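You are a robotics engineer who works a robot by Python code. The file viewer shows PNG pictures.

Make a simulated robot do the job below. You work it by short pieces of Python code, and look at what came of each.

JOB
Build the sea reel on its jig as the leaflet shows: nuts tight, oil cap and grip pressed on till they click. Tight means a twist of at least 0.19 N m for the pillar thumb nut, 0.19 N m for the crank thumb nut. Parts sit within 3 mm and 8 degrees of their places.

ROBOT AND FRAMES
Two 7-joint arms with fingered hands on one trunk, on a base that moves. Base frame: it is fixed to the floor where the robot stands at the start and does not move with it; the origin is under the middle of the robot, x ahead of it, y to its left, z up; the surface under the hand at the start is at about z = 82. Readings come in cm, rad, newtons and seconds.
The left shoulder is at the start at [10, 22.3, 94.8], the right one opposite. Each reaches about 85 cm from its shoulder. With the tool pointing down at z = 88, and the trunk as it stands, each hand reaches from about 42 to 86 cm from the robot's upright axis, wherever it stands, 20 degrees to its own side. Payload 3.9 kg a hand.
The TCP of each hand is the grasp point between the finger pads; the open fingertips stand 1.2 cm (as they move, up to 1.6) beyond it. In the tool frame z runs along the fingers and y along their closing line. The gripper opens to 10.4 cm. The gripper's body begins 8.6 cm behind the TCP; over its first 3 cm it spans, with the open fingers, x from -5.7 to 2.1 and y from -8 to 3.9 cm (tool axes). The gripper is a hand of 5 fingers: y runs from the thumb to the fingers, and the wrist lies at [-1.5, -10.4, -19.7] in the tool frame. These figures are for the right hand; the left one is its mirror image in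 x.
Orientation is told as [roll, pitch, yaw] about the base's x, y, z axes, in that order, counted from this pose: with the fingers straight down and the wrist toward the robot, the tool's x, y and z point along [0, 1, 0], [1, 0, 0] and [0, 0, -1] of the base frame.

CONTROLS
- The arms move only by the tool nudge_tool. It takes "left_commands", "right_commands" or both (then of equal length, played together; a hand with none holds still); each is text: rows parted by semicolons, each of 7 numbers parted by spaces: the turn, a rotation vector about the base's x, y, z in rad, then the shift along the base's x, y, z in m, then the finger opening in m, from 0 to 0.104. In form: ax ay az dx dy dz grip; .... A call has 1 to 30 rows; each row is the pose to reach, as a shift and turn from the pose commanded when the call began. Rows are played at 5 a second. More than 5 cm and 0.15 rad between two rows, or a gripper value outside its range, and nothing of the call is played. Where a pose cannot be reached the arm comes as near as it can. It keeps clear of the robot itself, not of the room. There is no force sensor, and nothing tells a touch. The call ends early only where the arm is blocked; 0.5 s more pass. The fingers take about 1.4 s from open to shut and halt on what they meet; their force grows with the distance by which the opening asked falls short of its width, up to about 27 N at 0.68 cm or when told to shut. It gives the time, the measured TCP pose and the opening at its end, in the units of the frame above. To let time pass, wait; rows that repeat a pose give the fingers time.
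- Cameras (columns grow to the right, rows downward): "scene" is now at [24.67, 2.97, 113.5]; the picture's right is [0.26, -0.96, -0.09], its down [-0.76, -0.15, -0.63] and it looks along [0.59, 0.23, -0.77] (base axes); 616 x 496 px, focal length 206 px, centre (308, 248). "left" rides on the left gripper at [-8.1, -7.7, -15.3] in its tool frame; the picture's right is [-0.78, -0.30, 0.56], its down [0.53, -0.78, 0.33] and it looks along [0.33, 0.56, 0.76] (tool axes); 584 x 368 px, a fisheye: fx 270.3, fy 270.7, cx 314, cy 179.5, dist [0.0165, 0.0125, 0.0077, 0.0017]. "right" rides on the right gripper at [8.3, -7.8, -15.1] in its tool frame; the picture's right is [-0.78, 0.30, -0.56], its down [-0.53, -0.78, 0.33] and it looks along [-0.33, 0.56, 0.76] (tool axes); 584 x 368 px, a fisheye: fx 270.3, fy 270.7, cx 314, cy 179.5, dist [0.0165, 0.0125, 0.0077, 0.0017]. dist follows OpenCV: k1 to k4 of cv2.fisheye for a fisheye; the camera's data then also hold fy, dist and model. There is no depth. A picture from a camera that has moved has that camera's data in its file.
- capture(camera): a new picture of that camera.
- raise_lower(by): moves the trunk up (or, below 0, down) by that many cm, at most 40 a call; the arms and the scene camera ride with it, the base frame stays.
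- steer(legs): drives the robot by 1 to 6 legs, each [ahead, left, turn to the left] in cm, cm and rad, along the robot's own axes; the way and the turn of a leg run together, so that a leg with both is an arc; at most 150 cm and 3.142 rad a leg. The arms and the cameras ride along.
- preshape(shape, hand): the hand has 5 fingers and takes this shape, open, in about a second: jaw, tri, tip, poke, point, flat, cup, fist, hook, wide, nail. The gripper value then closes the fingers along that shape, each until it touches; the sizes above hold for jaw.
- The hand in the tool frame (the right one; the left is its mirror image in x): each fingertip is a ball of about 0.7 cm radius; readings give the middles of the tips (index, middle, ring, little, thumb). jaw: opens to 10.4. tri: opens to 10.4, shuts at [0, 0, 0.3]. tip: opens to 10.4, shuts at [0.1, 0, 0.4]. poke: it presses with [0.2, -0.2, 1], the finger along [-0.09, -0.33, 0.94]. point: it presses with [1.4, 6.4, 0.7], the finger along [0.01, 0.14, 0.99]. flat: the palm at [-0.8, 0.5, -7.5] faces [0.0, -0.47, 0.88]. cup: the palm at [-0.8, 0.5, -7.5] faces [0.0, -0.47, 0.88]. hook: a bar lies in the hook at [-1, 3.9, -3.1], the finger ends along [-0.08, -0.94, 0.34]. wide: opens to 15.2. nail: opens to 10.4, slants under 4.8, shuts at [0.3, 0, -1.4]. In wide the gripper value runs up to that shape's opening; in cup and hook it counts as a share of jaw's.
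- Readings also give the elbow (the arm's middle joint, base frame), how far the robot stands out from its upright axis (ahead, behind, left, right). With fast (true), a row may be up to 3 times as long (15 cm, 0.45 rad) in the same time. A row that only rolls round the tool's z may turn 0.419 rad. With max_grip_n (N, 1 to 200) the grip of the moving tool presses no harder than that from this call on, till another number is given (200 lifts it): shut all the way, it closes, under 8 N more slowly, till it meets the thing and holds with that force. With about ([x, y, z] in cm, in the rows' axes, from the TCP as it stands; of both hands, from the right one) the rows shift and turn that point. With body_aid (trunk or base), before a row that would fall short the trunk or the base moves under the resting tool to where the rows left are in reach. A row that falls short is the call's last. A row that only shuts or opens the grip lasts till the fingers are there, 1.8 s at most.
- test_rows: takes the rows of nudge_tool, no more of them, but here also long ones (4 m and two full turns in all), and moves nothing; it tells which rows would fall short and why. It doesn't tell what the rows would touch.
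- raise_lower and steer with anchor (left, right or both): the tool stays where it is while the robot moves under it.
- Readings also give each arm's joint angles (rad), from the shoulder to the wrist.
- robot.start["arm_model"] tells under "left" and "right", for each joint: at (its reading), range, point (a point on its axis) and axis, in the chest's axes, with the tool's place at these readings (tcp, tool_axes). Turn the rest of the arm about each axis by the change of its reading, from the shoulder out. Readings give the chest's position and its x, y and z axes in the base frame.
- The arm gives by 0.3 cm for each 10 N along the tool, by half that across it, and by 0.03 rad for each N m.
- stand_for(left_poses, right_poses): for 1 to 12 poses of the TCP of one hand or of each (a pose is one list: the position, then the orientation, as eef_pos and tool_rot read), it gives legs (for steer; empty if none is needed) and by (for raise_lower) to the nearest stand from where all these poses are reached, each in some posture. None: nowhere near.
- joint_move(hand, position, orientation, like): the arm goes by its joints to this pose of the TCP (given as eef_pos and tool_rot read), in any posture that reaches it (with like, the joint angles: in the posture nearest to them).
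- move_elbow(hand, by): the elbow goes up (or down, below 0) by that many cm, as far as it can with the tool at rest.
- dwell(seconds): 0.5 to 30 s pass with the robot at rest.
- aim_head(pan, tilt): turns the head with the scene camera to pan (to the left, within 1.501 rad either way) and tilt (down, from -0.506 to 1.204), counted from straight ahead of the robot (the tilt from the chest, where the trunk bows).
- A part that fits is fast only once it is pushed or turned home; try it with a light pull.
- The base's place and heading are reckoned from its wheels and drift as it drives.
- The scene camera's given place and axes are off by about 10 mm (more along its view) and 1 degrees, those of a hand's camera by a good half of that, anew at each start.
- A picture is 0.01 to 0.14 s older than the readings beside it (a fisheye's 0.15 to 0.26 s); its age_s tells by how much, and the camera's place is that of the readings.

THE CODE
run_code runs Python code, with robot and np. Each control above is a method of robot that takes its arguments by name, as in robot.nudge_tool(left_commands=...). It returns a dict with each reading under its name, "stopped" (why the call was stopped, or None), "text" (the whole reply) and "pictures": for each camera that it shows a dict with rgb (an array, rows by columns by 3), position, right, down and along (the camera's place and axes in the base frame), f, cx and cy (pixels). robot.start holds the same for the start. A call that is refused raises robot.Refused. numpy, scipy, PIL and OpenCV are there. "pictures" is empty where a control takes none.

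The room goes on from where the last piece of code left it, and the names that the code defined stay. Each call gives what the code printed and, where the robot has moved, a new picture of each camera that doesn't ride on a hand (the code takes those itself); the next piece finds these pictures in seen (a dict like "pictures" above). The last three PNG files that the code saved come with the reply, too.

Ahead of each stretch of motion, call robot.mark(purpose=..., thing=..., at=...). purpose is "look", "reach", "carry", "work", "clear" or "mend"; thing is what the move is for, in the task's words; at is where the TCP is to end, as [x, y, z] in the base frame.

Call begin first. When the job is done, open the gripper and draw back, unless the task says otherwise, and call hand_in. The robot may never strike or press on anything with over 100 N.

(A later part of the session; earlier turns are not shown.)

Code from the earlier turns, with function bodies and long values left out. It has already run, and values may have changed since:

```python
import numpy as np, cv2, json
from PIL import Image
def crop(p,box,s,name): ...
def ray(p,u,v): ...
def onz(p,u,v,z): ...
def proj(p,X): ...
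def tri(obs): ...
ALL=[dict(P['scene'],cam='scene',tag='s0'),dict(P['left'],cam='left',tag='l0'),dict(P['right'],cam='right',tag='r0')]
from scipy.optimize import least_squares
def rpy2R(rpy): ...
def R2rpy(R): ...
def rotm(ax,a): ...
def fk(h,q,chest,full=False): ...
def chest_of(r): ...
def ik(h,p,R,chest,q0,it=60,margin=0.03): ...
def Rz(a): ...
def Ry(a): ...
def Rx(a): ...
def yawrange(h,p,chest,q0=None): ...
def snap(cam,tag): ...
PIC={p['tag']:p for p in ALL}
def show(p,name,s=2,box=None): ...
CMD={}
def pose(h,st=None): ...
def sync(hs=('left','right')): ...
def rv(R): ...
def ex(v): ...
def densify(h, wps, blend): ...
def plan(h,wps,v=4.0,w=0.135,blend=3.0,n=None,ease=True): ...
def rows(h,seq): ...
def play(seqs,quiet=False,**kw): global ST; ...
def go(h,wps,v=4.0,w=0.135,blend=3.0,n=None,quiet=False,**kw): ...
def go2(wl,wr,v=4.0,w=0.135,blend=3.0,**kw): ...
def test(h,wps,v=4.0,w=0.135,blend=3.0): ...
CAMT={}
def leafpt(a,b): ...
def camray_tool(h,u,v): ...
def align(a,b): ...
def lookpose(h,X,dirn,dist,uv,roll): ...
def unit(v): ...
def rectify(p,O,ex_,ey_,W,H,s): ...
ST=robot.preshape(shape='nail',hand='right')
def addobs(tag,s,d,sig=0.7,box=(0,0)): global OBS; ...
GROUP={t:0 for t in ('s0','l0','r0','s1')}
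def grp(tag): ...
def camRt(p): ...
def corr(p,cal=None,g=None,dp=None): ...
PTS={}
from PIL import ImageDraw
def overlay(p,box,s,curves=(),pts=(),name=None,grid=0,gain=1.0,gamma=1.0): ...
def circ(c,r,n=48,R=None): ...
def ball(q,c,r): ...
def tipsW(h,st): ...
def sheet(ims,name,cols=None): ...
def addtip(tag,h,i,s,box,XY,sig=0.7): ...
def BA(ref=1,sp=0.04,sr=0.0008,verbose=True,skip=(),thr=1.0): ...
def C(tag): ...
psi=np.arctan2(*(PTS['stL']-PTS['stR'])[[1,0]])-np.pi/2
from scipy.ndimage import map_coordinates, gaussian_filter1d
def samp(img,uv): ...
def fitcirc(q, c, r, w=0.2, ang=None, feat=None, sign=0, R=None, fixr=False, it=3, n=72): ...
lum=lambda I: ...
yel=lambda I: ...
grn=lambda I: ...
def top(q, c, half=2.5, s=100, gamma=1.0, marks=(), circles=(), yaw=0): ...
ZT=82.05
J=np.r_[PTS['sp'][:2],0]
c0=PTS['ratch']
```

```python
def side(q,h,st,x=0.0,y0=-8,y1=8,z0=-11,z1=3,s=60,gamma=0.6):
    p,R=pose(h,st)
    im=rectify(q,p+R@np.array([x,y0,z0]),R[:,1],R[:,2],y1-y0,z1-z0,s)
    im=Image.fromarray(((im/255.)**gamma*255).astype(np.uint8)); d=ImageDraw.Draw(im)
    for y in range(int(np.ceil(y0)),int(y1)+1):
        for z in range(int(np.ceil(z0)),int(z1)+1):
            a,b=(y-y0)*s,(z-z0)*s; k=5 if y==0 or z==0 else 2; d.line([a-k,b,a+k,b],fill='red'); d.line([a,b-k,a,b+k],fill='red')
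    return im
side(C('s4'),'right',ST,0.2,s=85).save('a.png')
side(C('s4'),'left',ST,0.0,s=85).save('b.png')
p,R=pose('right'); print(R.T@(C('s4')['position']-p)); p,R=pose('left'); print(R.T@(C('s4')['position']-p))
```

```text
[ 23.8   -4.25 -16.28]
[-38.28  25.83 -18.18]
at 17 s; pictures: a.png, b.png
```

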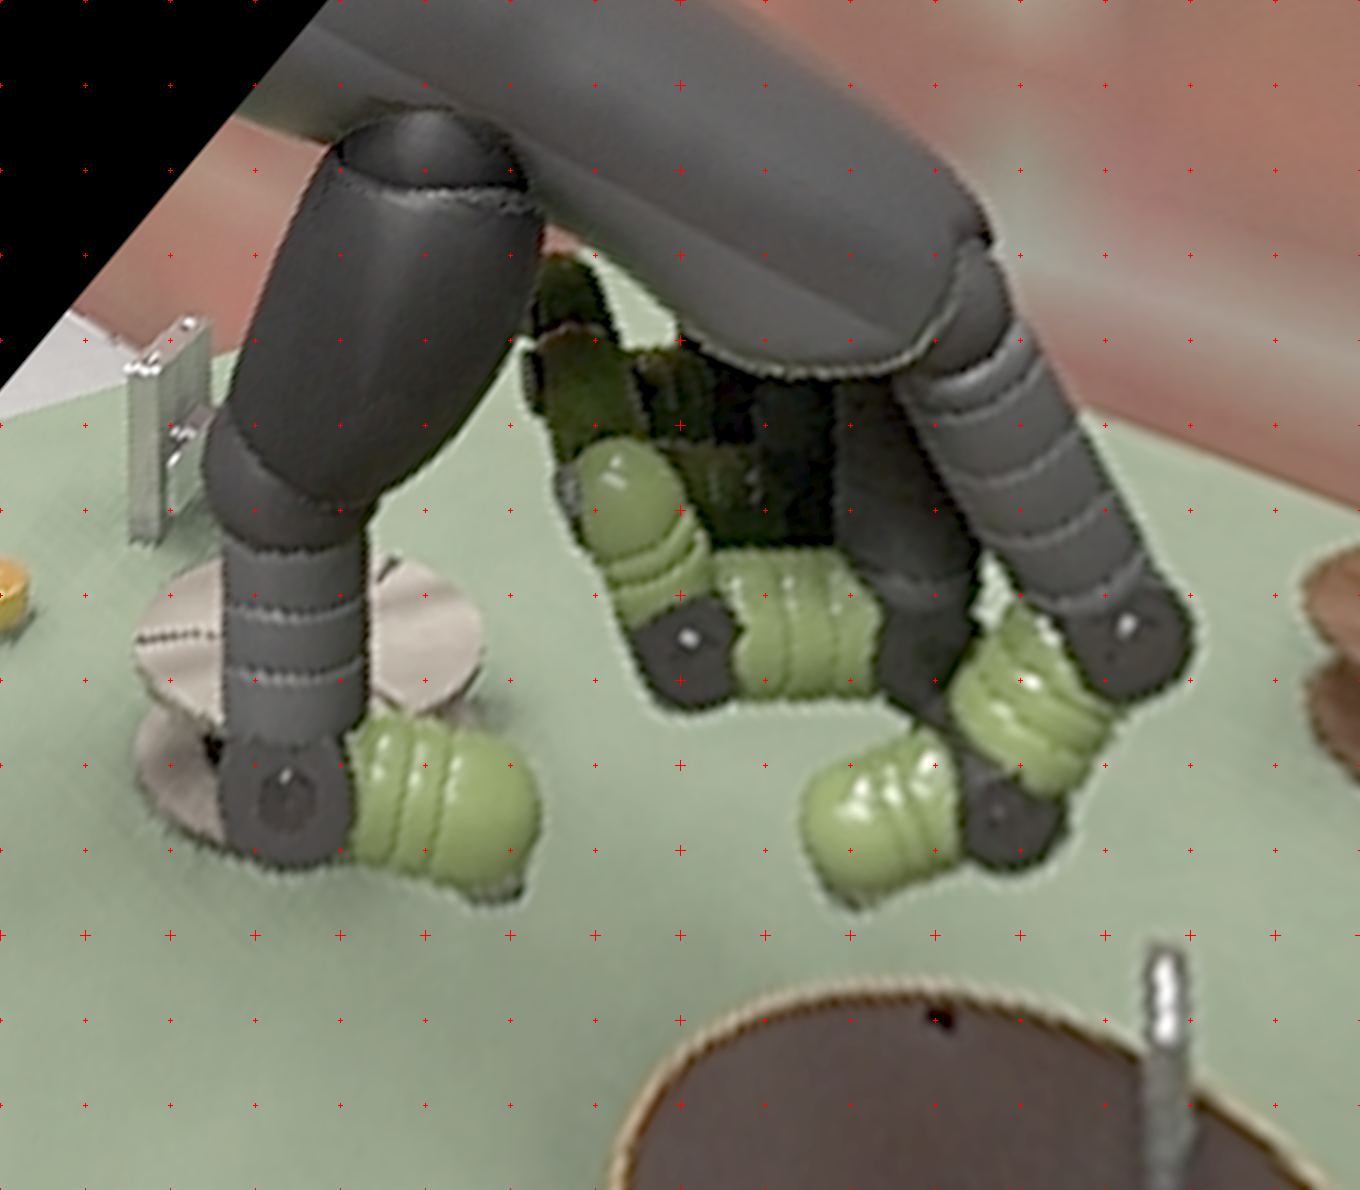

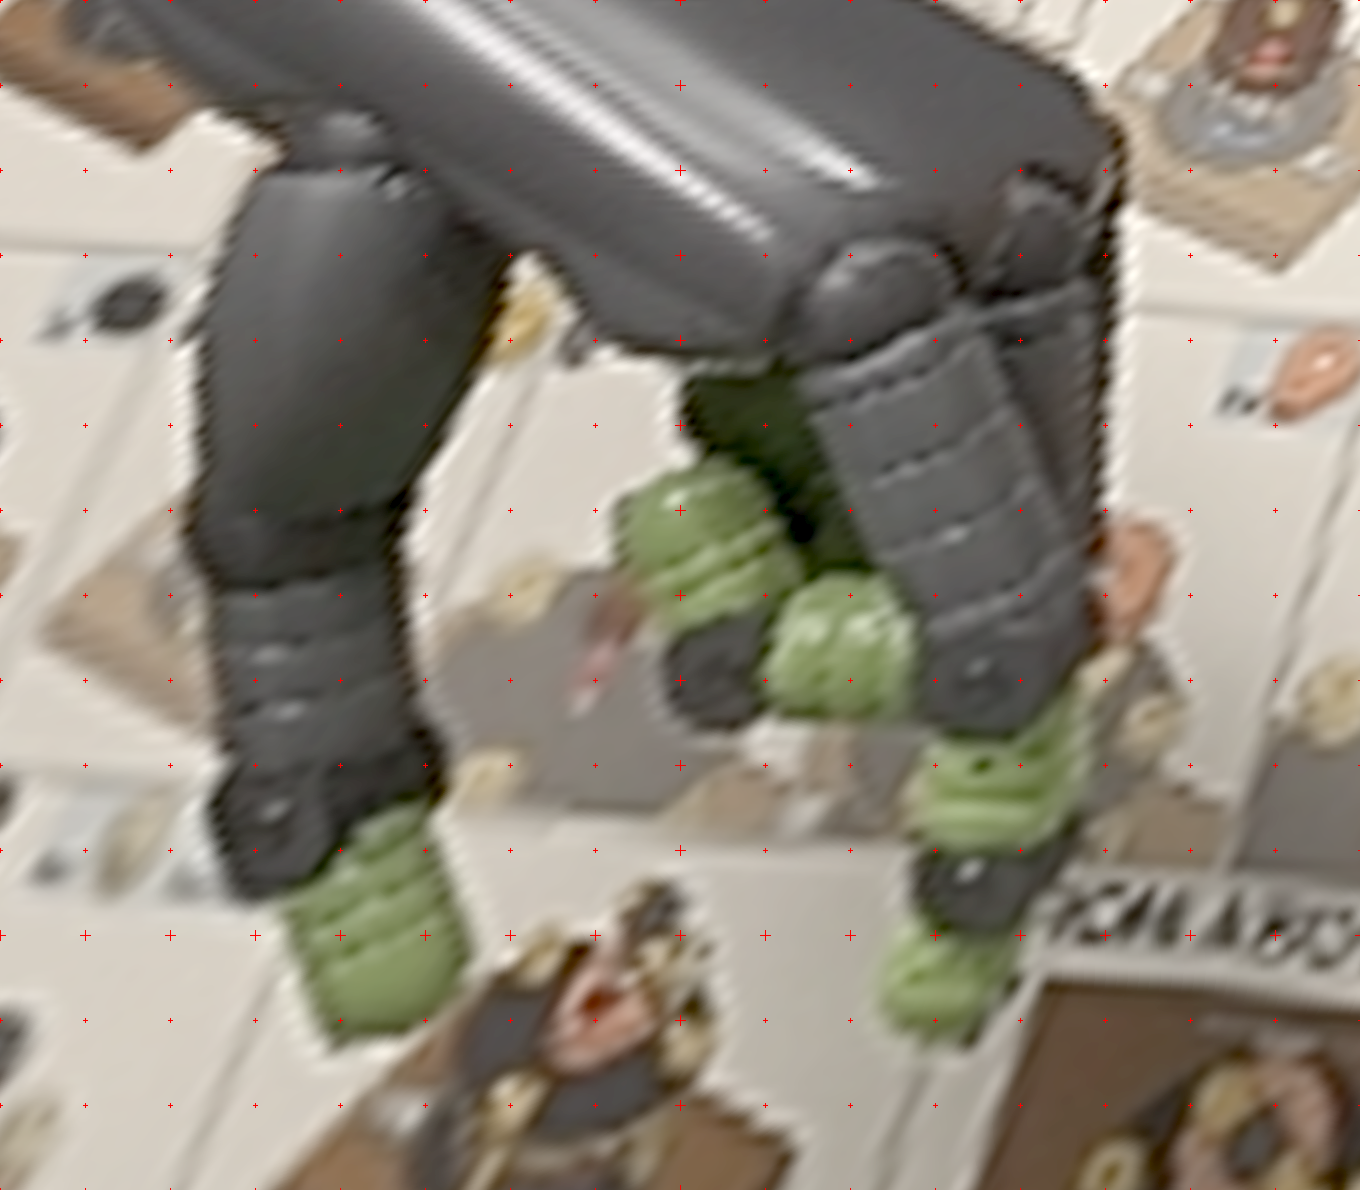

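```python
def err(h): 
    p,R=pose(h); return p-CMD[h][0], rv(R@CMD[h][1].T)
def comp(h,p,R,k=1.0):
    e,er=err(h); return np.array(p,float)-k*e, ex(-k*er)@R
def mid(h,st=None):
    t=np.array((st or ST)[h+'_fingertips']); return (t[0]+t[4])/2
RA=np.array([52.75,64.19,ZT])
Rg=rpy2R([0,0,-1.3])
robot.mark(purpose='reach',thing='ratchet wheel',at=[RA[0],RA[1],83.2])
go('left',[((RA[0],RA[1],89),Rg,4.2),((RA[0],RA[1],85.0),Rg,4.2)],v=3)
print(ST['left_fingertips'])
p=snap('left','l5'); q=C('l5')
print(fitcirc(q,[RA[0],RA[1],83.05],0.45,0.2,feat=lum,sign=1)[:3])
overlay(q,(250,150,400,320),7,[(ball(q,c,0.7),'cyan') for c in tipsW('left',ST)[[0,4]]]+[(proj(q,circ([RA[0],RA[1],83.05],0.45)),'red'),(proj(q,circ([RA[0],RA[1],82.65],1.55)),'red'),(proj(q,circ([RA[0],RA[1],ZT],1.55)),'yellow')],name='a.png')
show(p,'b.png',2)
```

```text
left t=18.4 pos [52.68 64.12 84.98] err [-0.07 -0.07 -0.02] rerr [-0.24 -0.01 -0.29] gap 4.29
[[0.06, 2.71, 0.45], [0.98, -0.39, -4.69], [2.51, -0.69, -5.46], [3.7, -0.82, -6.22], [0.02, -2.9, 0.29]]
(array([52.74, 64.18, 83.05]), np.float64(0.5032865215651248), np.float64(0.06952449582354822))
at 19 s; pictures: scene, a.png, b.png
```

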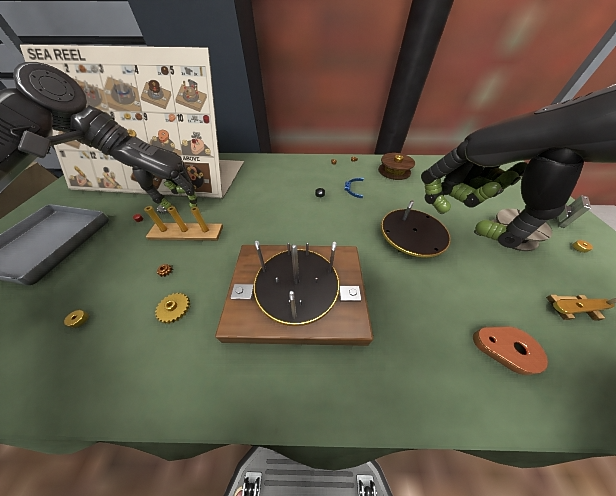

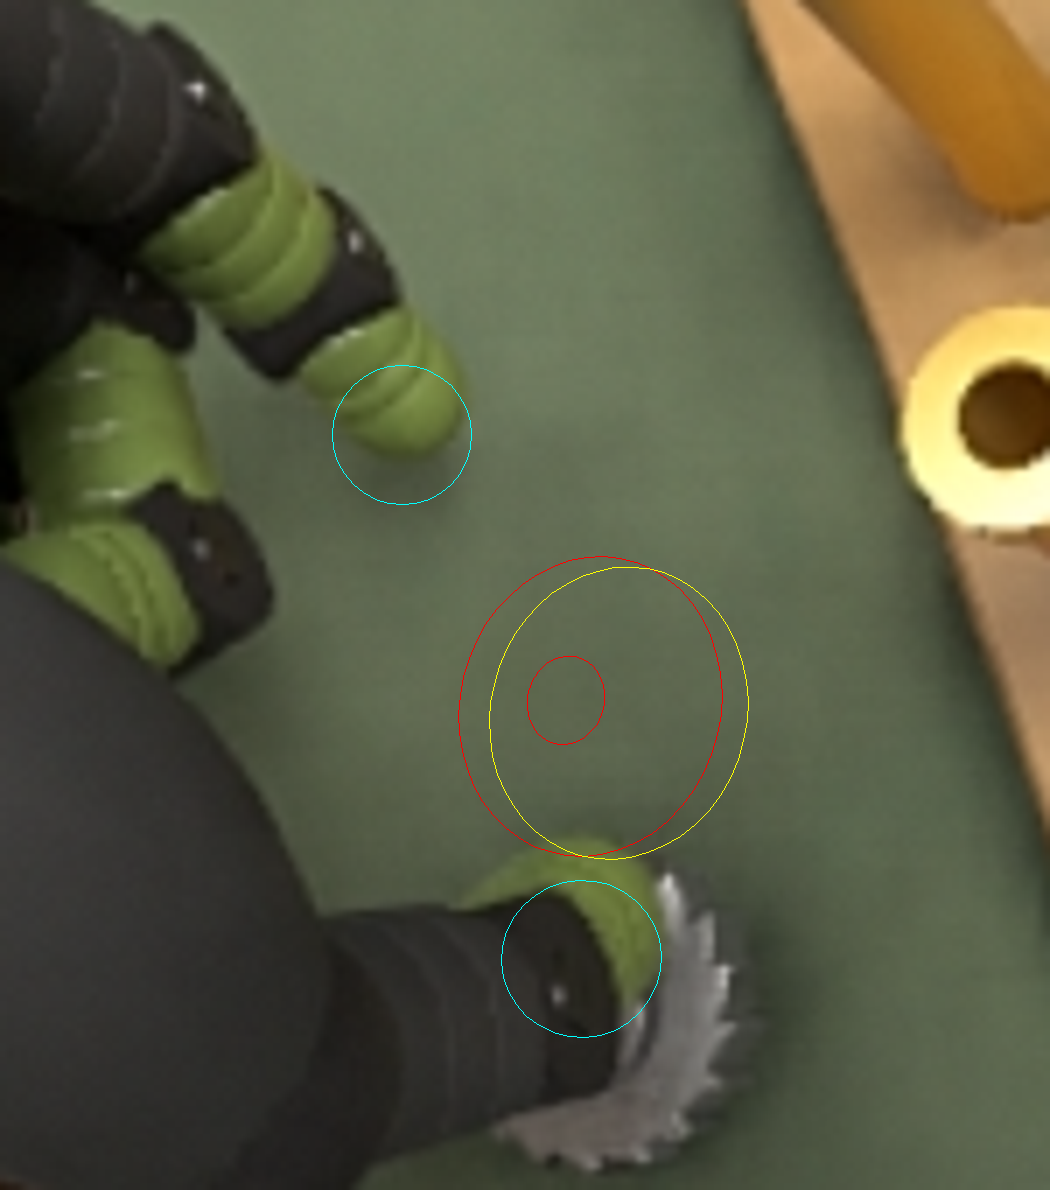

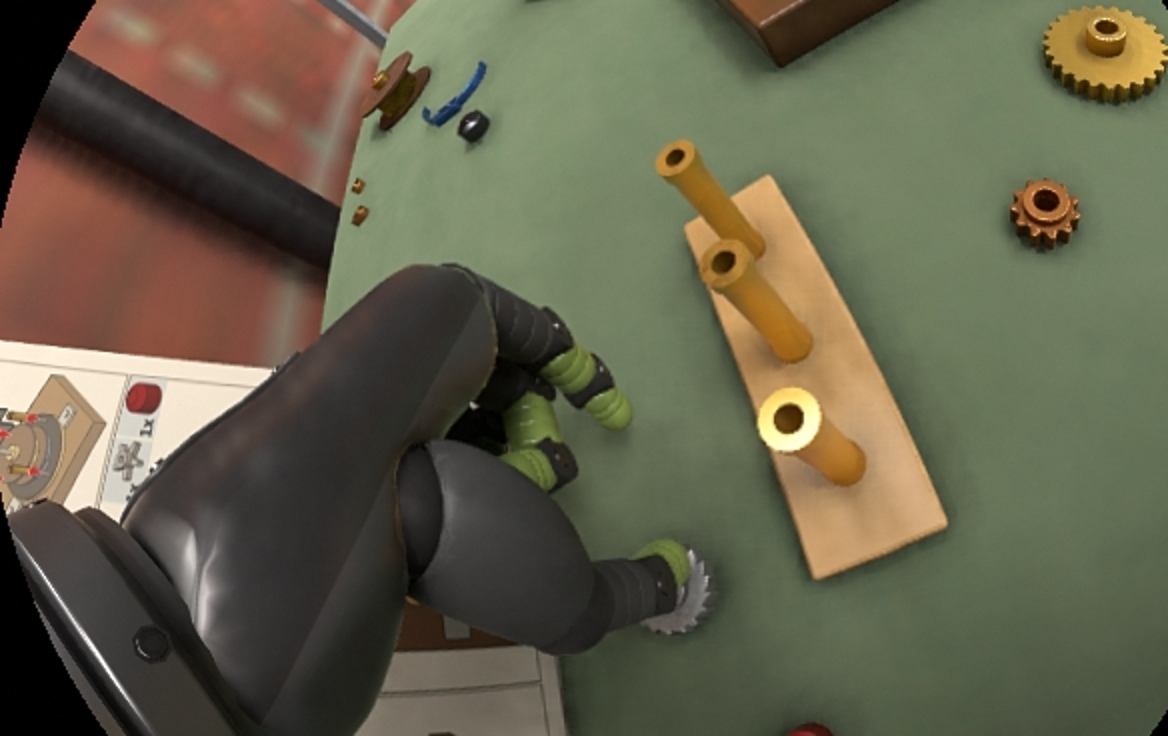

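```python
q=C('l5')
print(PIC['l5']['position'],PIC['l5']['age_s'],pose('left')[0]+pose('left')[1]@CAMT['left'][0])
p=snap('left','l5b'); print(p['position'],p['age_s'])
names=['p1','p2','p3','pin','gear','rkFR','rkFL','rkBL','rkBR','ratch','pw1','pw2','spool']
a=overlay(q,(0,0,584,368),2,[],[(proj(q,np.array([PTS[n] for n in names])),'red')])
q=C('l5b')
b=overlay(q,(0,0,584,368),2,[(ball(q,c,0.7),'cyan') for c in tipsW('left',ST)[[0,4]]],[(proj(q,np.array([PTS[n] for n in names])),'red')])
sheet([a,b],'a.png',1)
```

```text
[ 42.87  69.19 100.23] 0.18 [ 42.78  69.47 100.14]
[ 42.87  69.19 100.23] 0.213
at 19 s; pictures: a.png
```

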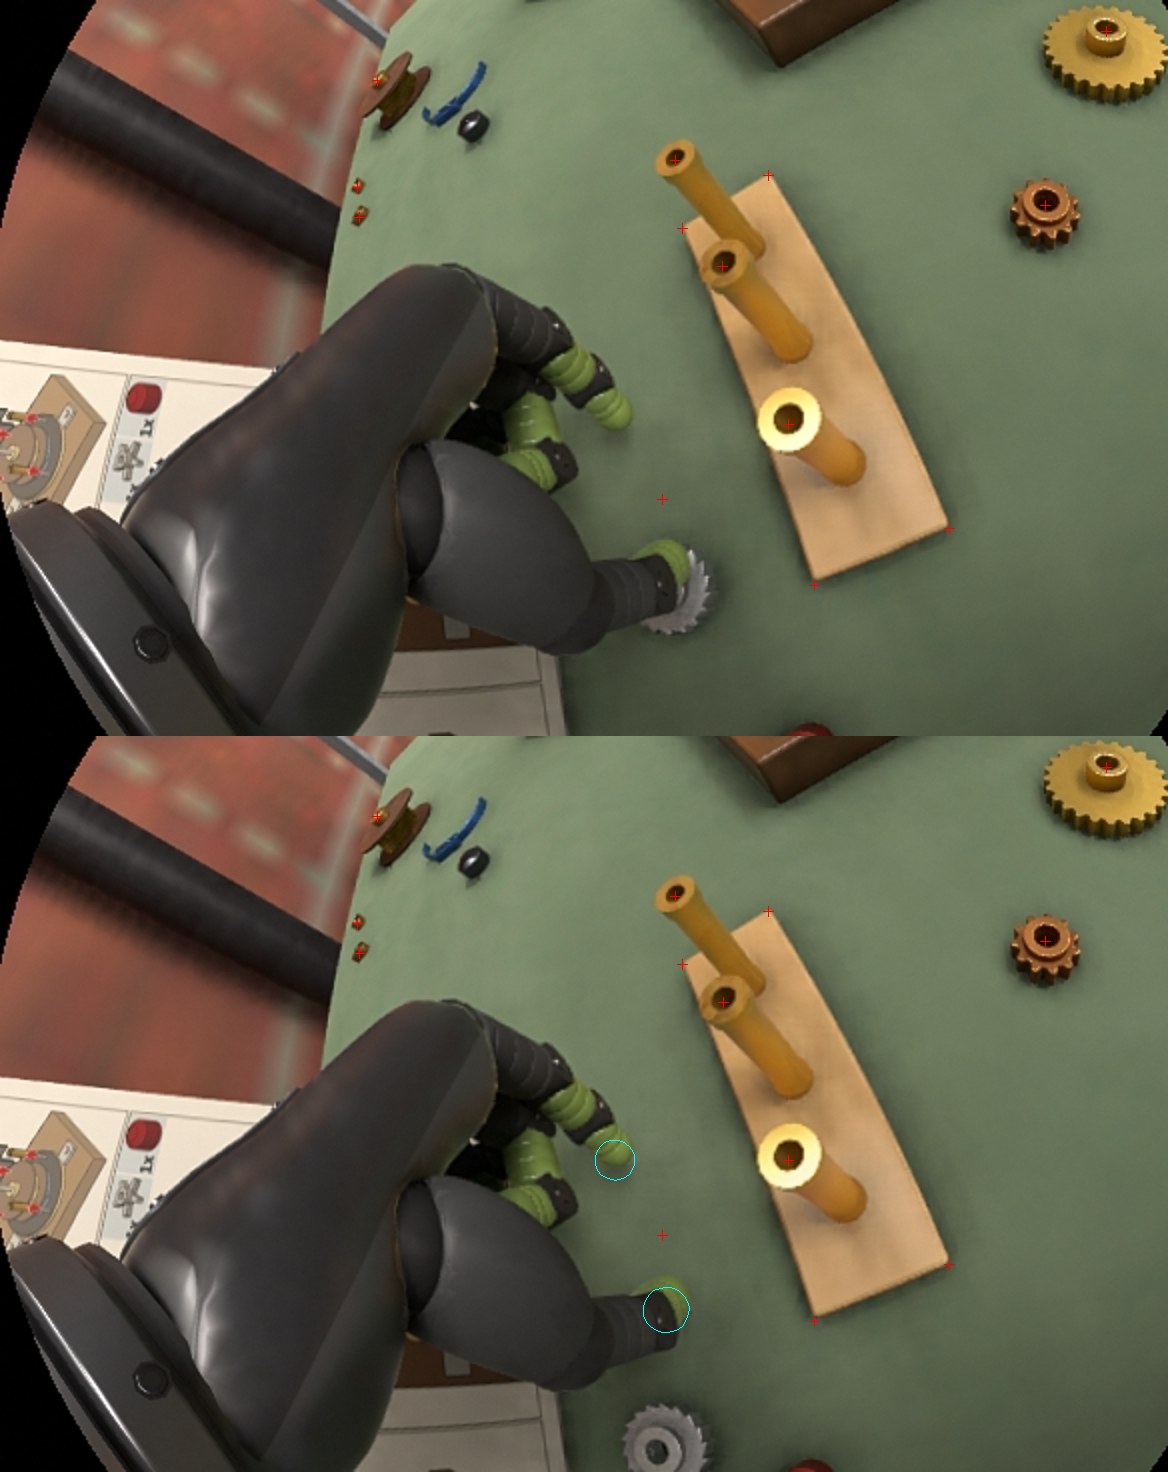

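```python
print(ST['text'])
rr=robot.capture(camera='left'); print(rr['text'],rr['taken'])
old=ST
ST=robot.dwell(seconds=0.5); print(ST['text'])
p=snap('left','l6'); q=C('l6')
b=overlay(q,(0,0,584,368),2,[(ball(q,c,0.7),'cyan') for c in tipsW('left',ST)[[0,4]]],[(proj(q,np.array([PTS[n] for n in names])),'red')],name='a.png')
p=snap('scene','s6')
sheet([overlay(PIC['s4'],(100,170,230,250),7),overlay(seen['scene'],(100,170,230,250),7),overlay(PIC['s6'],(100,170,230,250),7)],'b.png',2)
```

```text
time_s: 18.4
left_eef_pos: [52.68, 64.12, 84.98]
left_tool_rot: [-0.001, -0.004, -1.305]
left_finger_gap: 4.29
left_shape: tip
left_fingertips: [[0.06, 2.71, 0.45], [0.98, -0.39, -4.69], [2.51, -0.69, -5.46], [3.7, -0.82, -6.22], [0.02, -2.9, 0.29]]
left_joint angles: [1.998, 0.833, -1.401, 1.038, 2.119, -1.59, -1.18]
left_elbow: [21.57, 74.17, 97.62]
right_eef_pos: [40.85, 14.81, 98.12]
right_tool_rot: [-0.002, 0.004, 0.801]
right_finger_gap: 2.98
right_shape: nail
right_fingertips: [[0.19, 2.18, -1.28], [-0.8, -0.44, -4.63], [-2.56, -0.69, -5.51], [-3.6, -0.79, -6.22], [0.2, -2.28, -1.48]]
right_joint angles: [2.3, 0.997, -1.159, 2.131, -1.323, 1.531, -2.524]
right_elbow: [30.98, -20.08, 103.19]
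left joints allow a turn about the tool's z of: [0.524, -3.84]
trunk travel left (down, up): [-9.0, 30.2]
robot x, y, heading: [-3.55, 23.61, 0.166]
stands out: [68.8, 44.8, 52.0, 56.0]
chest position: [2.5, 24.92, 96.04]
chest axes: [[0.9351, 0.154, -0.3192], [-0.1627, 0.9867, -0.0004], [0.3148, 0.0523, 0.9477]]
head pan, tilt: [-0.002, 0.55]
taken 
time_s: 19.3
left_eef_pos: [52.67, 64.11, 84.98]
left_tool_rot: [-0.001, -0.004, -1.305]
left_finger_gap: 4.3
left_shape: tip
left_fingertips: [[0.06, 2.71, 0.45], [0.98, -0.39, -4.69], [2.51, -0.69, -5.46], [3.7, -0.82, -6.22], [0.02, -2.9, 0.29]]
left_joint angles: [1.998, 0.833, -1.401, 1.038, 2.119, -1.59, -1.18]
left_elbow: [21.57, 74.17, 97.62]
right_eef_pos: [40.86, 14.8, 98.1]
right_tool_rot: [-0.002, 0.004, 0.801]
right_finger_gap: 2.98
right_shape: nail
right_fingertips: [[0.19, 2.18, -1.28], [-0.8, -0.44, -4.63], [-2.56, -0.69, -5.51], [-3.6, -0.79, -6.22], [0.2, -2.28, -1.48]]
right_joint angles: [2.3, 0.997, -1.159, 2.131, -1.323, 1.531, -2.525]
right_elbow: [30.98, -20.08, 103.19]
trunk travel left (down, up): [-9.0, 30.2]
robot x, y, heading: [-3.55, 23.61, 0.166]
stands out: [68.8, 44.8, 52.0, 56.0]
chest position: [2.49, 24.92, 96.04]
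chest axes: [[0.9351, 0.1541, -0.3191], [-0.1627, 0.9867, -0.0003], [0.3148, 0.0522, 0.9477]]
head pan, tilt: [-0.002, 0.55]
at 19 s; pictures: scene, a.png, b.png
```

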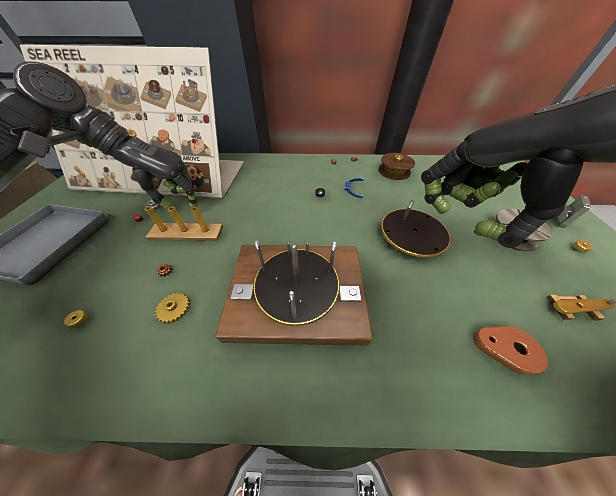

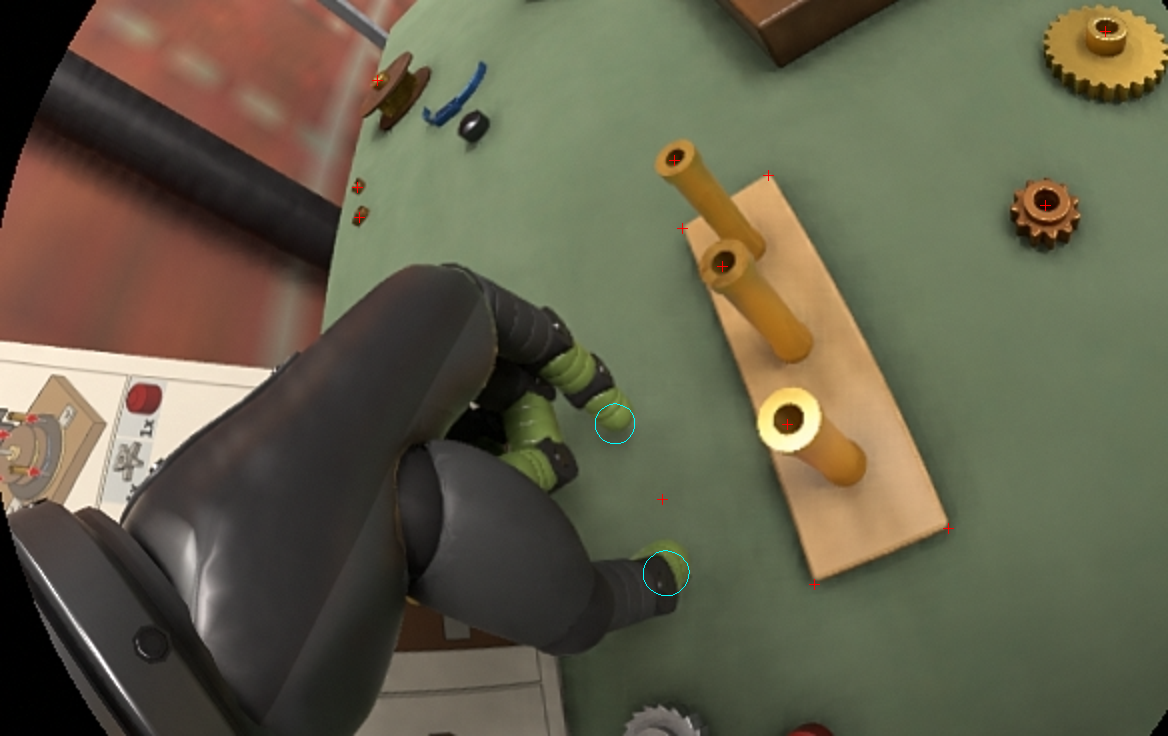

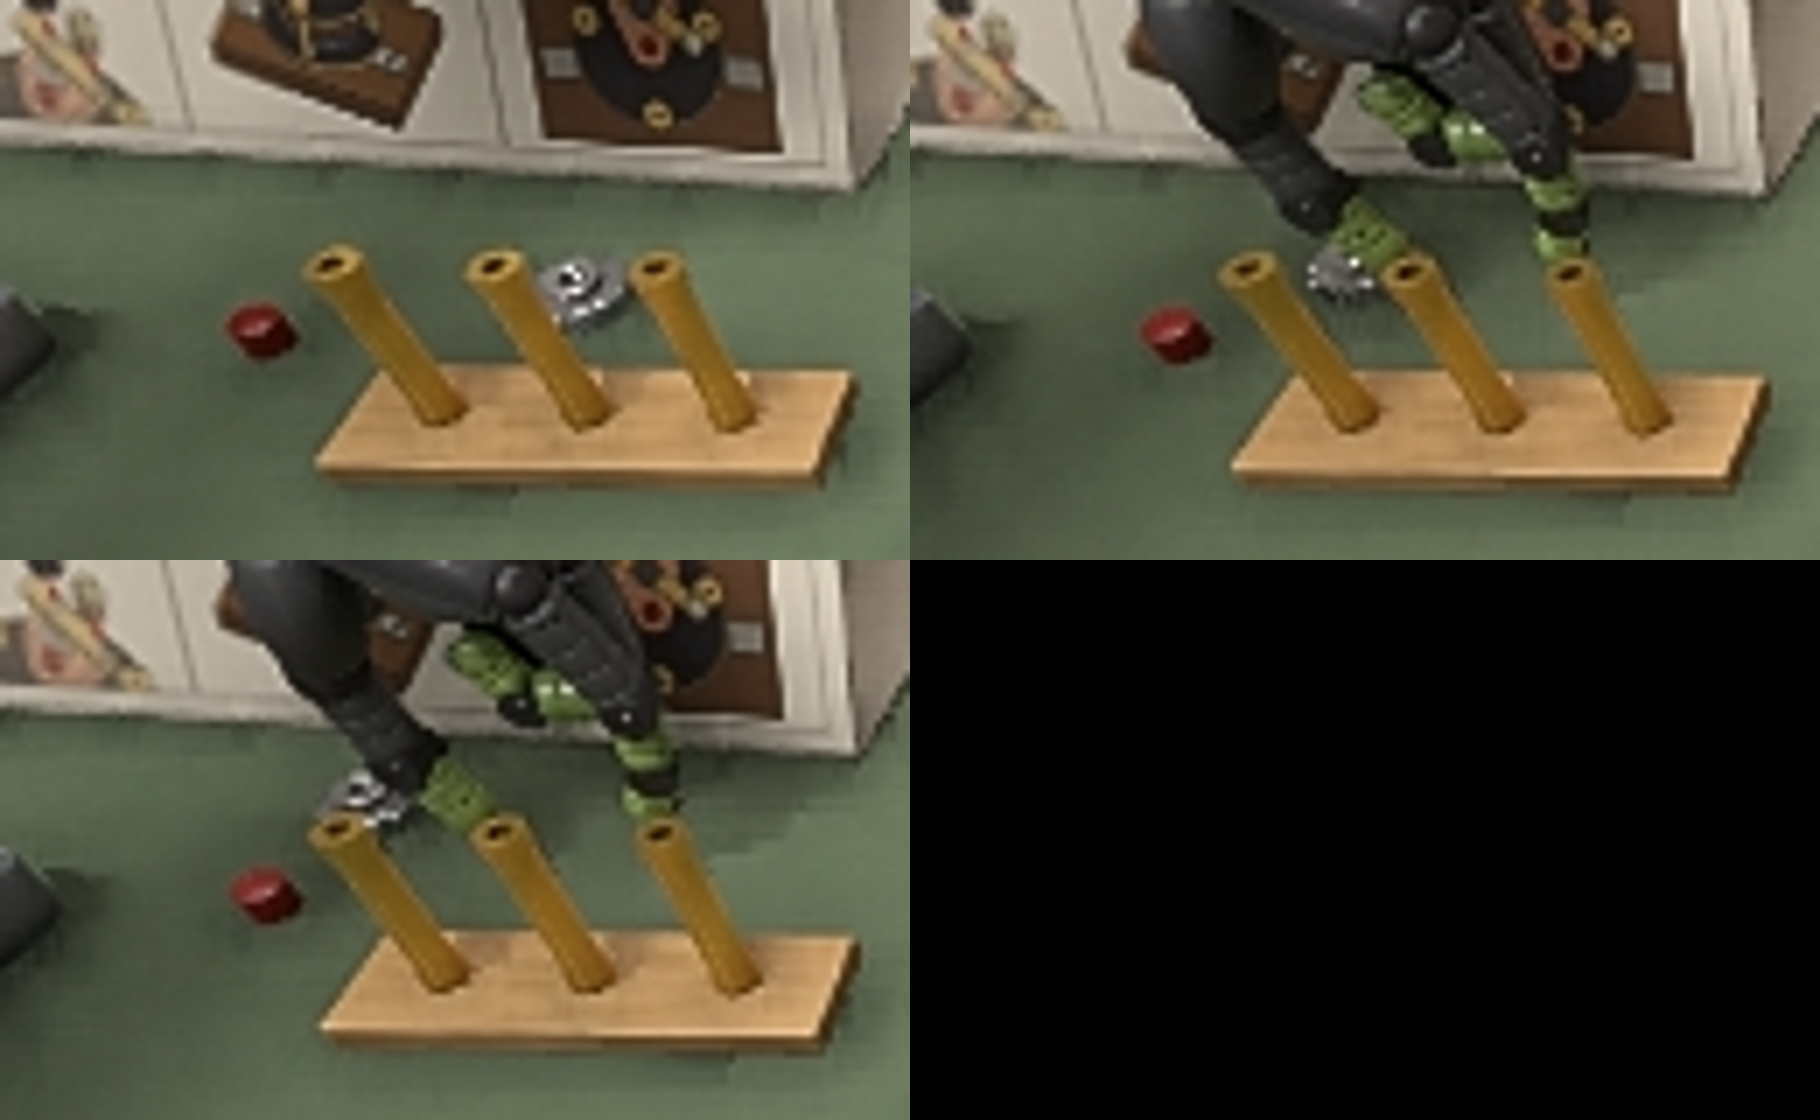

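```python
for p in ALL:
    if p['cam']=='scene': continue
    h=p['cam']; pp,R=pose(h,p['st']); Rc,t=camRt(p)
    pf,Rf=fk(h,p['st'][h+'_joint angles'],chest_of(p['st']))
    print(p['tag'],R.T@(t-pp),np.degrees(rv(R.T@Rc@CAMT[h][1].T)),'| fk',Rf.T@(t-pf),np.degrees(rv(Rf.T@Rc@CAMT[h][1].T)),'| fk-read',R.T@(pf-pp))
q=C('l5b'); print(onz(q,656/2-.5,(1450-736)/2-.5,83.05))
q=C('s6'); print(onz(q,100+360/7-.5,170+(790-560)/7-.5,83.05), onz(q,100+265/7-.5,170+(885-560)/7-.5,83.3))
overlay(C('l6'),(290,320,430,368),8,[(proj(C('l6'),circ(onz(C('l5b'),656/2-.5,(1450-736)/2-.5,83.05)-[0,0,.4],1.55)),'red')],name='a.png')
```

```text
l0 [ -8.16  -7.61 -15.19] [ 0.1   0.05 -0.09] | fk [ -7.79  -7.27 -14.92] [ 0.25  0.01 -0.13] | fk-read [-0.36 -0.3  -0.3 ]
r0 [  8.22  -7.79 -15.02] [-0.04  0.13 -0.11] | fk [  8.7   -7.55 -14.86] [ 0.11 -0.01 -0.12] | fk-read [-0.44 -0.2  -0.16]
l1 [ -8.17  -7.7  -15.19] [-0.  0. -0.] | fk [ -8.11  -7.38 -15.08] [ 0.09 -0.03 -0.05] | fk-read [-0.06 -0.29 -0.12]
r1 [  8.37  -7.87 -15.08] [-0.  0.  0.] | fk [  8.55  -7.46 -14.85] [ 0.1   0.02 -0.05] | fk-read [-0.18 -0.39 -0.25]
l2 [ -8.2   -7.77 -15.09] [-0.03  0.05 -0.17] | fk [ -8.11  -7.49 -14.73] [ 0.19  0.09 -0.12] | fk-read [-0.1  -0.23 -0.38]
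l3 [ -8.12  -7.56 -15.12] [-0.01  0.1  -0.02] | fk [ -8.06  -7.44 -14.76] [ 0.26  0.12 -0.12] | fk-read [-0.08 -0.04 -0.39]
l4 [ -8.13  -7.62 -15.16] [ 0.01  0.15 -0.13] | fk [ -7.88  -7.72 -14.9 ] [-0.12  0.06 -0.19] | fk-read [-0.24  0.08 -0.26]
r4 [  8.35  -7.81 -15.1 ] [-0.05  0.1  -0.12] | fk [  8.47  -7.53 -14.94] [ 0.18  0.   -0.2 ] | fk-read [-0.11 -0.23 -0.17]
l5 [ -8.15  -7.41 -15.27] [ 0.01  0.07 -0.12] | fk [ -7.9   -7.42 -14.97] [-0.13 -0.01 -0.08] | fk-read [-0.22 -0.03 -0.29]
l5b [ -8.15  -7.41 -15.27] [ 0.01  0.07 -0.12] | fk [ -7.9   -7.42 -14.97] [-0.13 -0.01 -0.08] | fk-read [-0.22 -0.03 -0.29]
l6 [ -8.14  -7.43 -15.28] [ 0.01  0.07 -0.13] | fk [ -7.9   -7.42 -14.97] [-0.14 -0.02 -0.08] | fk-read [-0.22 -0.05 -0.3 ]
[53.81 71.64 83.05]
[53.89 73.17 83.05] [48.69 72.6  83.3 ]
at 19 s; pictures: a.png
```

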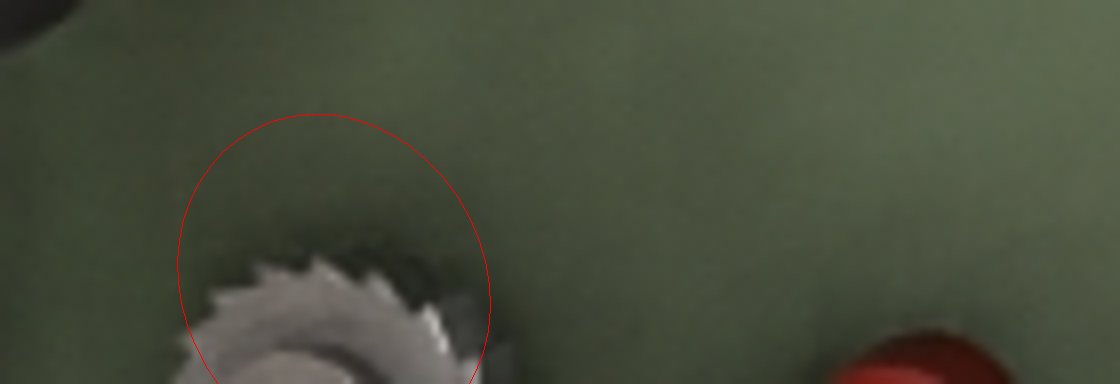

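```python
def meanR(Rs): 
    U,_,Vt=np.linalg.svd(sum(Rs)); return U@Vt
for h in ('left','right'):
    ts=[];Rs=[]
    for p in ALL:
        if p['cam']==h and p['tag'] not in('l5b','l6'):
            pp,R=pose(h,p['st']); Rc,t=camRt(p); ts.append(R.T@(t-pp)); Rs.append(R.T@Rc)
    desc={'left':[-8.1,-7.7,-15.3],'right':[8.3,-7.8,-15.1]}[h]
    CAMT[h]=(np.mean(ts+[desc,desc],0),meanR(Rs)); print(CAMT[h][0])
def fuse(p):
    if p['cam']=='scene': return
    h=p['cam']; pp,R=pose(h,p['st']); Rc,t=camRt(p)
    R2=Rc@CAMT[h][1].T; Rm=meanR([R,R2]); p2=t-Rm@CAMT[h][0]
    pm=(pp+p2)/2; p['tool']=(pm,Rm); p['_Rt']=(Rm@CAMT[h][1],pm+Rm@CAMT[h][0])
for p in ALL: fuse(p)
def snap(cam,tag):
    rr=robot.capture(camera=cam)
    p=dict(rr['pictures'][cam]); p['cam']=cam; p['tag']=tag; p['st']=ST; p['cmd']={h:CMD[h] for h in CMD}
    fuse(p); ALL.append(p); PIC[tag]=p; GROUP[tag]=CURG
    return p
CURG=1
def tipsP(tag):
    p=PIC[tag]; pm,Rm=p['tool']; return pm+np.array(p['st'][p['cam']+'_fingertips'])@Rm.T
FIX=[]
def addtip(tag,h,i,s,box,XY,sig=1.0):
    X=tipsP(tag)[i] if PIC[tag]['cam']==h else tipsW(h,PIC[tag]['st'])[i]
    FIX.append((tag,X,box[0]+XY[0]/s-0.5,box[1]+XY[1]/s-0.5,sig))
addtip('l4','left',0,6,(240,150),(390,313));addtip('l4','left',4,6,(240,150),(570,836),1.3)
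addtip('l5','left',0,7,(250,150),(402,390));addtip('l5','left',4,7,(250,150),(578,922),1.3)
addtip('r4','right',0,6,(250,150),(433,309));addtip('r4','right',4,6,(250,150),(322,660))
addtip('s4','left',0,6,(80,100),(520,368));addtip('s4','left',4,6,(80,100),(297,372))
addtip('s4','right',0,6,(410,150),(200,332),1.5);addtip('s4','right',4,6,(410,150),(453,461),1.5)
addobs('l5',2,dict(p1=(676,157),p2=(724,262),p3=(789,418),pin=(1045,201),gear=(1106,27),rkFL=(948,525),rkBL=(814,581),rkFR=(769,174),rkBR=(683,228),spool=(379,79),pw1=(360,215),pw2=(358,185)),0.45)
BA(sp=0.06,sr=0.0008,verbose=False,thr=1.0)
for n in 'sp stF stL stR p1 p2 p3 pin gear'.split(): print(n,PTS[n])
RA=np.array([53.88,73.15,ZT])
robot.mark(purpose='mend',thing='ratchet wheel',at=[RA[0],RA[1],83.2])
go('left',[((53.2,68,87),Rg,4.4),((RA[0],RA[1],86),Rg,4.6)],v=3)
p=snap('left','l7'); q=C('l7')
c,r_,e,E=fitcirc(q,[RA[0],RA[1],83.05],0.45,0.25,feat=lum,sign=1); print(c,r_,e)
overlay(q,(270,170,400,320),7,[(ball(q,c,0.7),'cyan') for c in tipsP('l7')[[0,4]]]+[(proj(q,circ([RA[0],RA[1],83.05],0.45)),'red'),(proj(q,circ([RA[0],RA[1],82.65],1.55)),'red'),(proj(q,circ([RA[0],RA[1],ZT],1.55)),'yellow')],name='a.png')
```

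```text
[ -8.14  -7.63 -15.2 ]
[  8.31  -7.81 -15.08]
scene [-0.62 -0.39 -0.94] [-0.07 -0.66 -0.91] sd [0.07 0.07 0.07] [0.09 0.08 0.07]
left [-0.16 -0.42  1.39] [-0.06  0.08  0.32] sd [0.04 0.06 0.07] [0.1  0.08 0.08]
right [ 0.95 -0.14  0.02] [ 0.53  0.33 -0.36] sd [0.06 0.07 0.09] [0.11 0.1  0.08]
g 0 [0.1  0.31] 0.24571317189269107
l0 rms 0.31 [-0.01 -0.02  0.  ] [('gear', array([-0.9,  0.8]))]
l1 rms 0.33 [ 0.01 -0.01  0.01] []
l2 rms 0.26 [ 0.02 -0.02 -0.01] []
l3 rms 0.61 [ 0.02  0.05 -0.03] [('lTL', array([0.2, 1. ]))]
l4 rms 0.17 [-0.05 -0.01  0.  ] []
l5 rms 0.23 [0.01 0.01 0.02] []
r0 rms 0.24 [-0.01 -0.01 -0.  ] []
r1 rms 0.36 [-0.05 -0.03  0.01] [('jBR', array([ 1.1, -0.4])), ('jBL', array([ 0.1, -1.2])), ('rkFR', array([0.3, 1.1]))]
r4 rms 0.33 [ 0.04 -0.03  0.01] [('spool2', array([-0.7, -0.9])), ('rkBR', array([0.8, 0.5]))]
s0 rms 0.42 [-0.03  0.03  0.03] [('jBR', array([-1.6,  0. ])), ('lback', array([-1.2,  0.5]))]
s1 rms 0.24 [ 0.07 -0.01 -0.04] []
s2 rms 0.42 [-0.02  0.01  0.  ] [('jFL', array([ 0.3, -1. ])), ('jBR', array([-1. ,  0.6])), ('rkFR', array([-1.7,  0.3]))]
s4 rms 0.25 [0.02 0.04 0.  ] []
tips [[0.7, -0.6], [-0.7, -1.5], [-0.9, 2.5], [-0.7, 0.8], [-0.1, -0.6], [-0.7, -1.2], [0.3, -0.1], [0.0, -0.0], [1.0, 0.2], [-0.0, -0.4]]
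sp [37.28 33.33 94.49]
stF [31.57 32.37 93.03]
stL [38.37 39.06 92.8 ]
stR [40.14 28.26 92.99]
p1 [47.74 55.78 88.68]
p2 [47.01 60.25 88.71]
p3 [46.28 64.67 88.67]
pin [37.11 58.54 82.94]
gear [30.81 52.68 83.48]
left t=20.8 pos [53.8  73.09 86.04] err [-0.08 -0.06  0.04] rerr [-0.35 -0.04 -0.29] gap 4.59
[53.91 73.26 83.05] 0.4608264020323154 0.013456025784802405
at 21 s; pictures: scene, a.png
```

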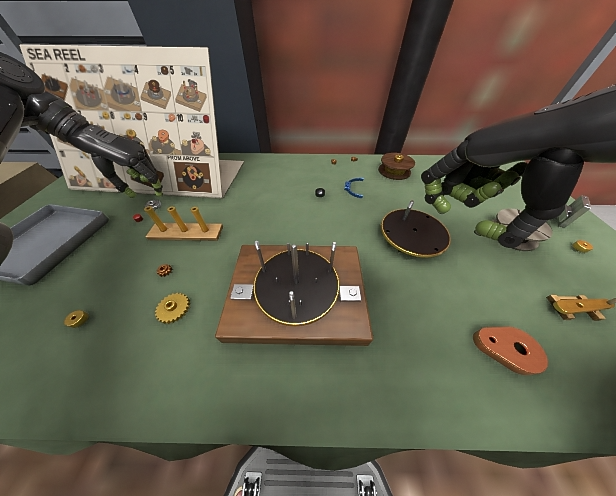

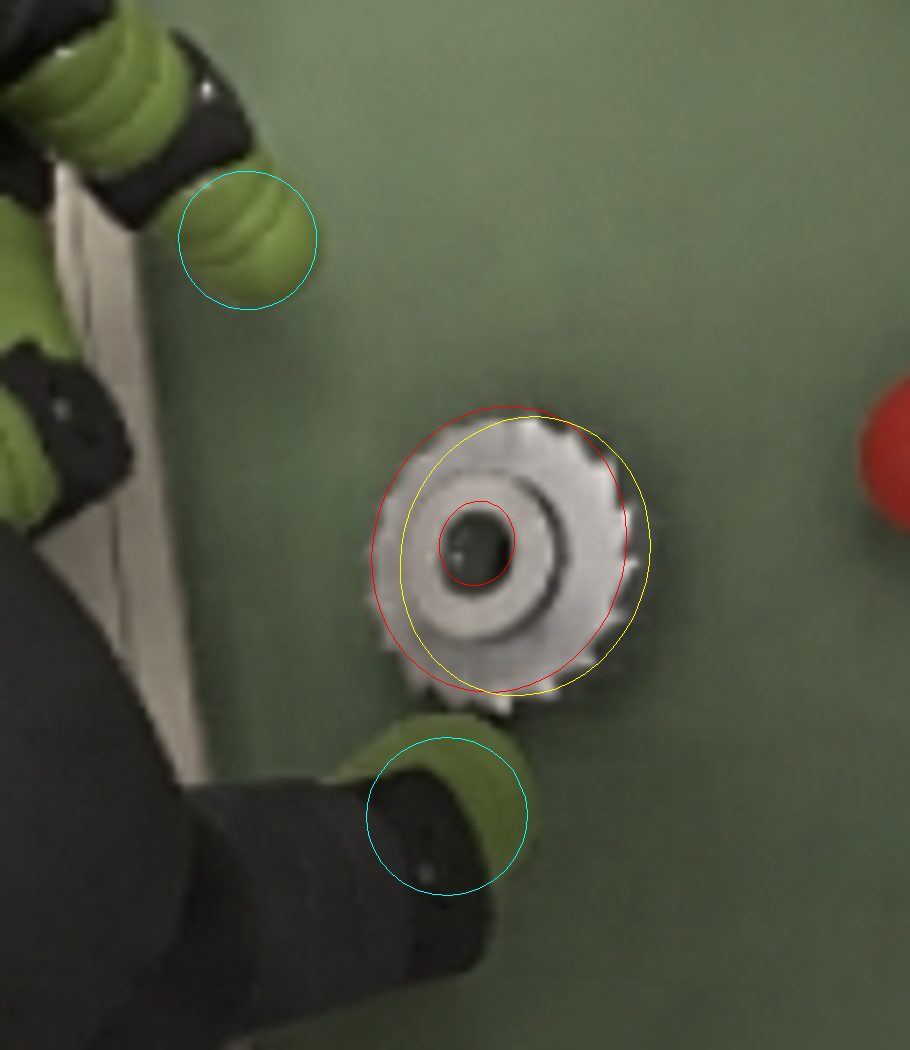

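```python
def shift(h,d,**kw):
    return go(h,[(CMD[h][0]+np.array(d,float),)],**kw)
def grip(h,g,f=None,reps=1):
    kw={} if f is None else dict(max_grip_n=f)
    play({h:[(CMD[h][0],CMD[h][1],g)]*reps},**kw); print('tips',ST[h+'_fingertips'][0],ST[h+'_fingertips'][4])
pm,Rm=PIC['l7']['tool']; print(pm,Rm.T@(c-pm))
d=np.r_[(c-pm)[:2],83.2-pm[2]]; print(d)
robot.mark(purpose='reach',thing='ratchet wheel',at=list(CMD['left'][0]+d))
go('left',[(CMD['left'][0]+d,None,4.0)],v=1.2)
p=snap('left','l8'); q=C('l8'); pm,Rm=p['tool']
c,r_,e,E=fitcirc(q,c,0.45,0.25,feat=lum,sign=1); print(c,r_,e,pm,Rm.T@(c-pm))
if e<0.04 and np.linalg.norm((c-pm)[:2])<0.3:
    grip('left',0,6)
    p=snap('left','l9')
sheet([overlay(C(t),(270,170,400,320),6,[(ball(C(t),c_,0.7),'cyan') for c_ in tipsP(t)[[0,4]]]) for t in ('l8','l9') if t in PIC],'a.png')
```

```text
[53.87 73.1  86.08] [ 0.08 -0.16  3.03]
[ 0.04  0.16 -2.88]
left t=21.9 pos [53.86 73.12 83.24] err [-0.06 -0.19  0.12] rerr [-0.24 -0.01 -0.29] gap 4.07
[53.9  73.18 83.05] 0.4606867801149964 0.01371282538567224 [53.92 73.1  83.15] [-0.   -0.09  0.1 ]
left t=23.1 pos [53.86 73.12 83.27] err [-0.06 -0.19  0.15] rerr [-0.24 -0.01 -0.29] gap 2.71
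tips [0.02, 2.05, 0.48] [-0.06, -2.1, 0.25]
at 23 s; pictures: scene, a.png
```

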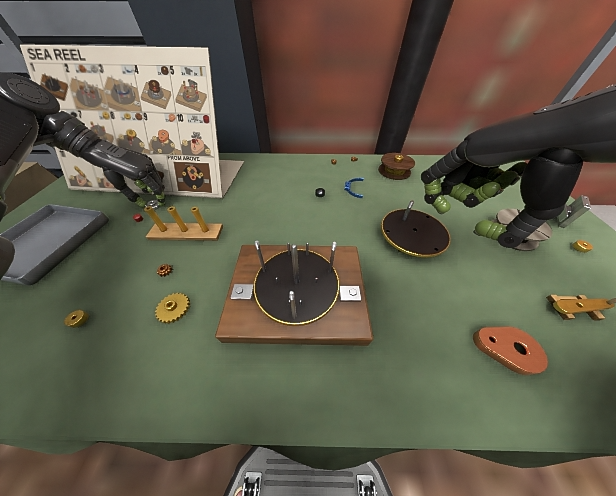

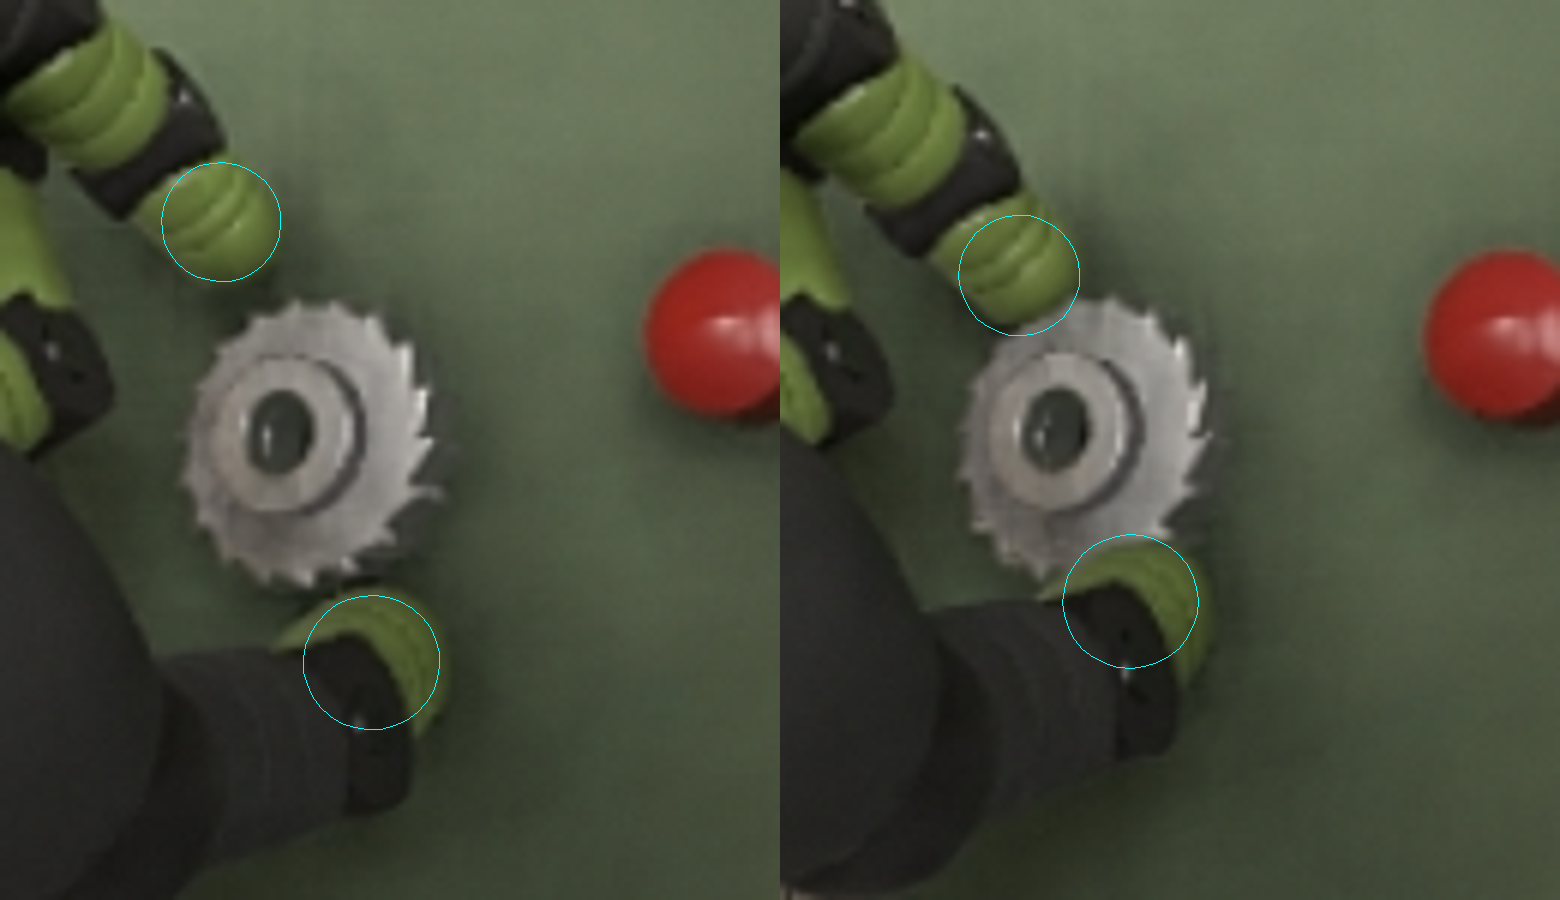

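```python
robot.mark(purpose='carry',thing='ratchet wheel',at=[J[0],J[1],93])
shift('left',[0,0,3.2],v=0.9)
p=snap('left','l10')
sheet([overlay(C(t),(270,170,400,320),6,[(ball(C(t),c_,0.7),'cyan') for c_ in tipsP(t)[[0,4]]]) for t in ('l9','l10')],'a.png')
```

```text
left t=25.4 pos [53.84 73.23 86.42] err [-0.08 -0.08  0.1 ] rerr [-0.24 -0.01 -0.29] gap 0.01
at 26 s; pictures: scene, a.png
```

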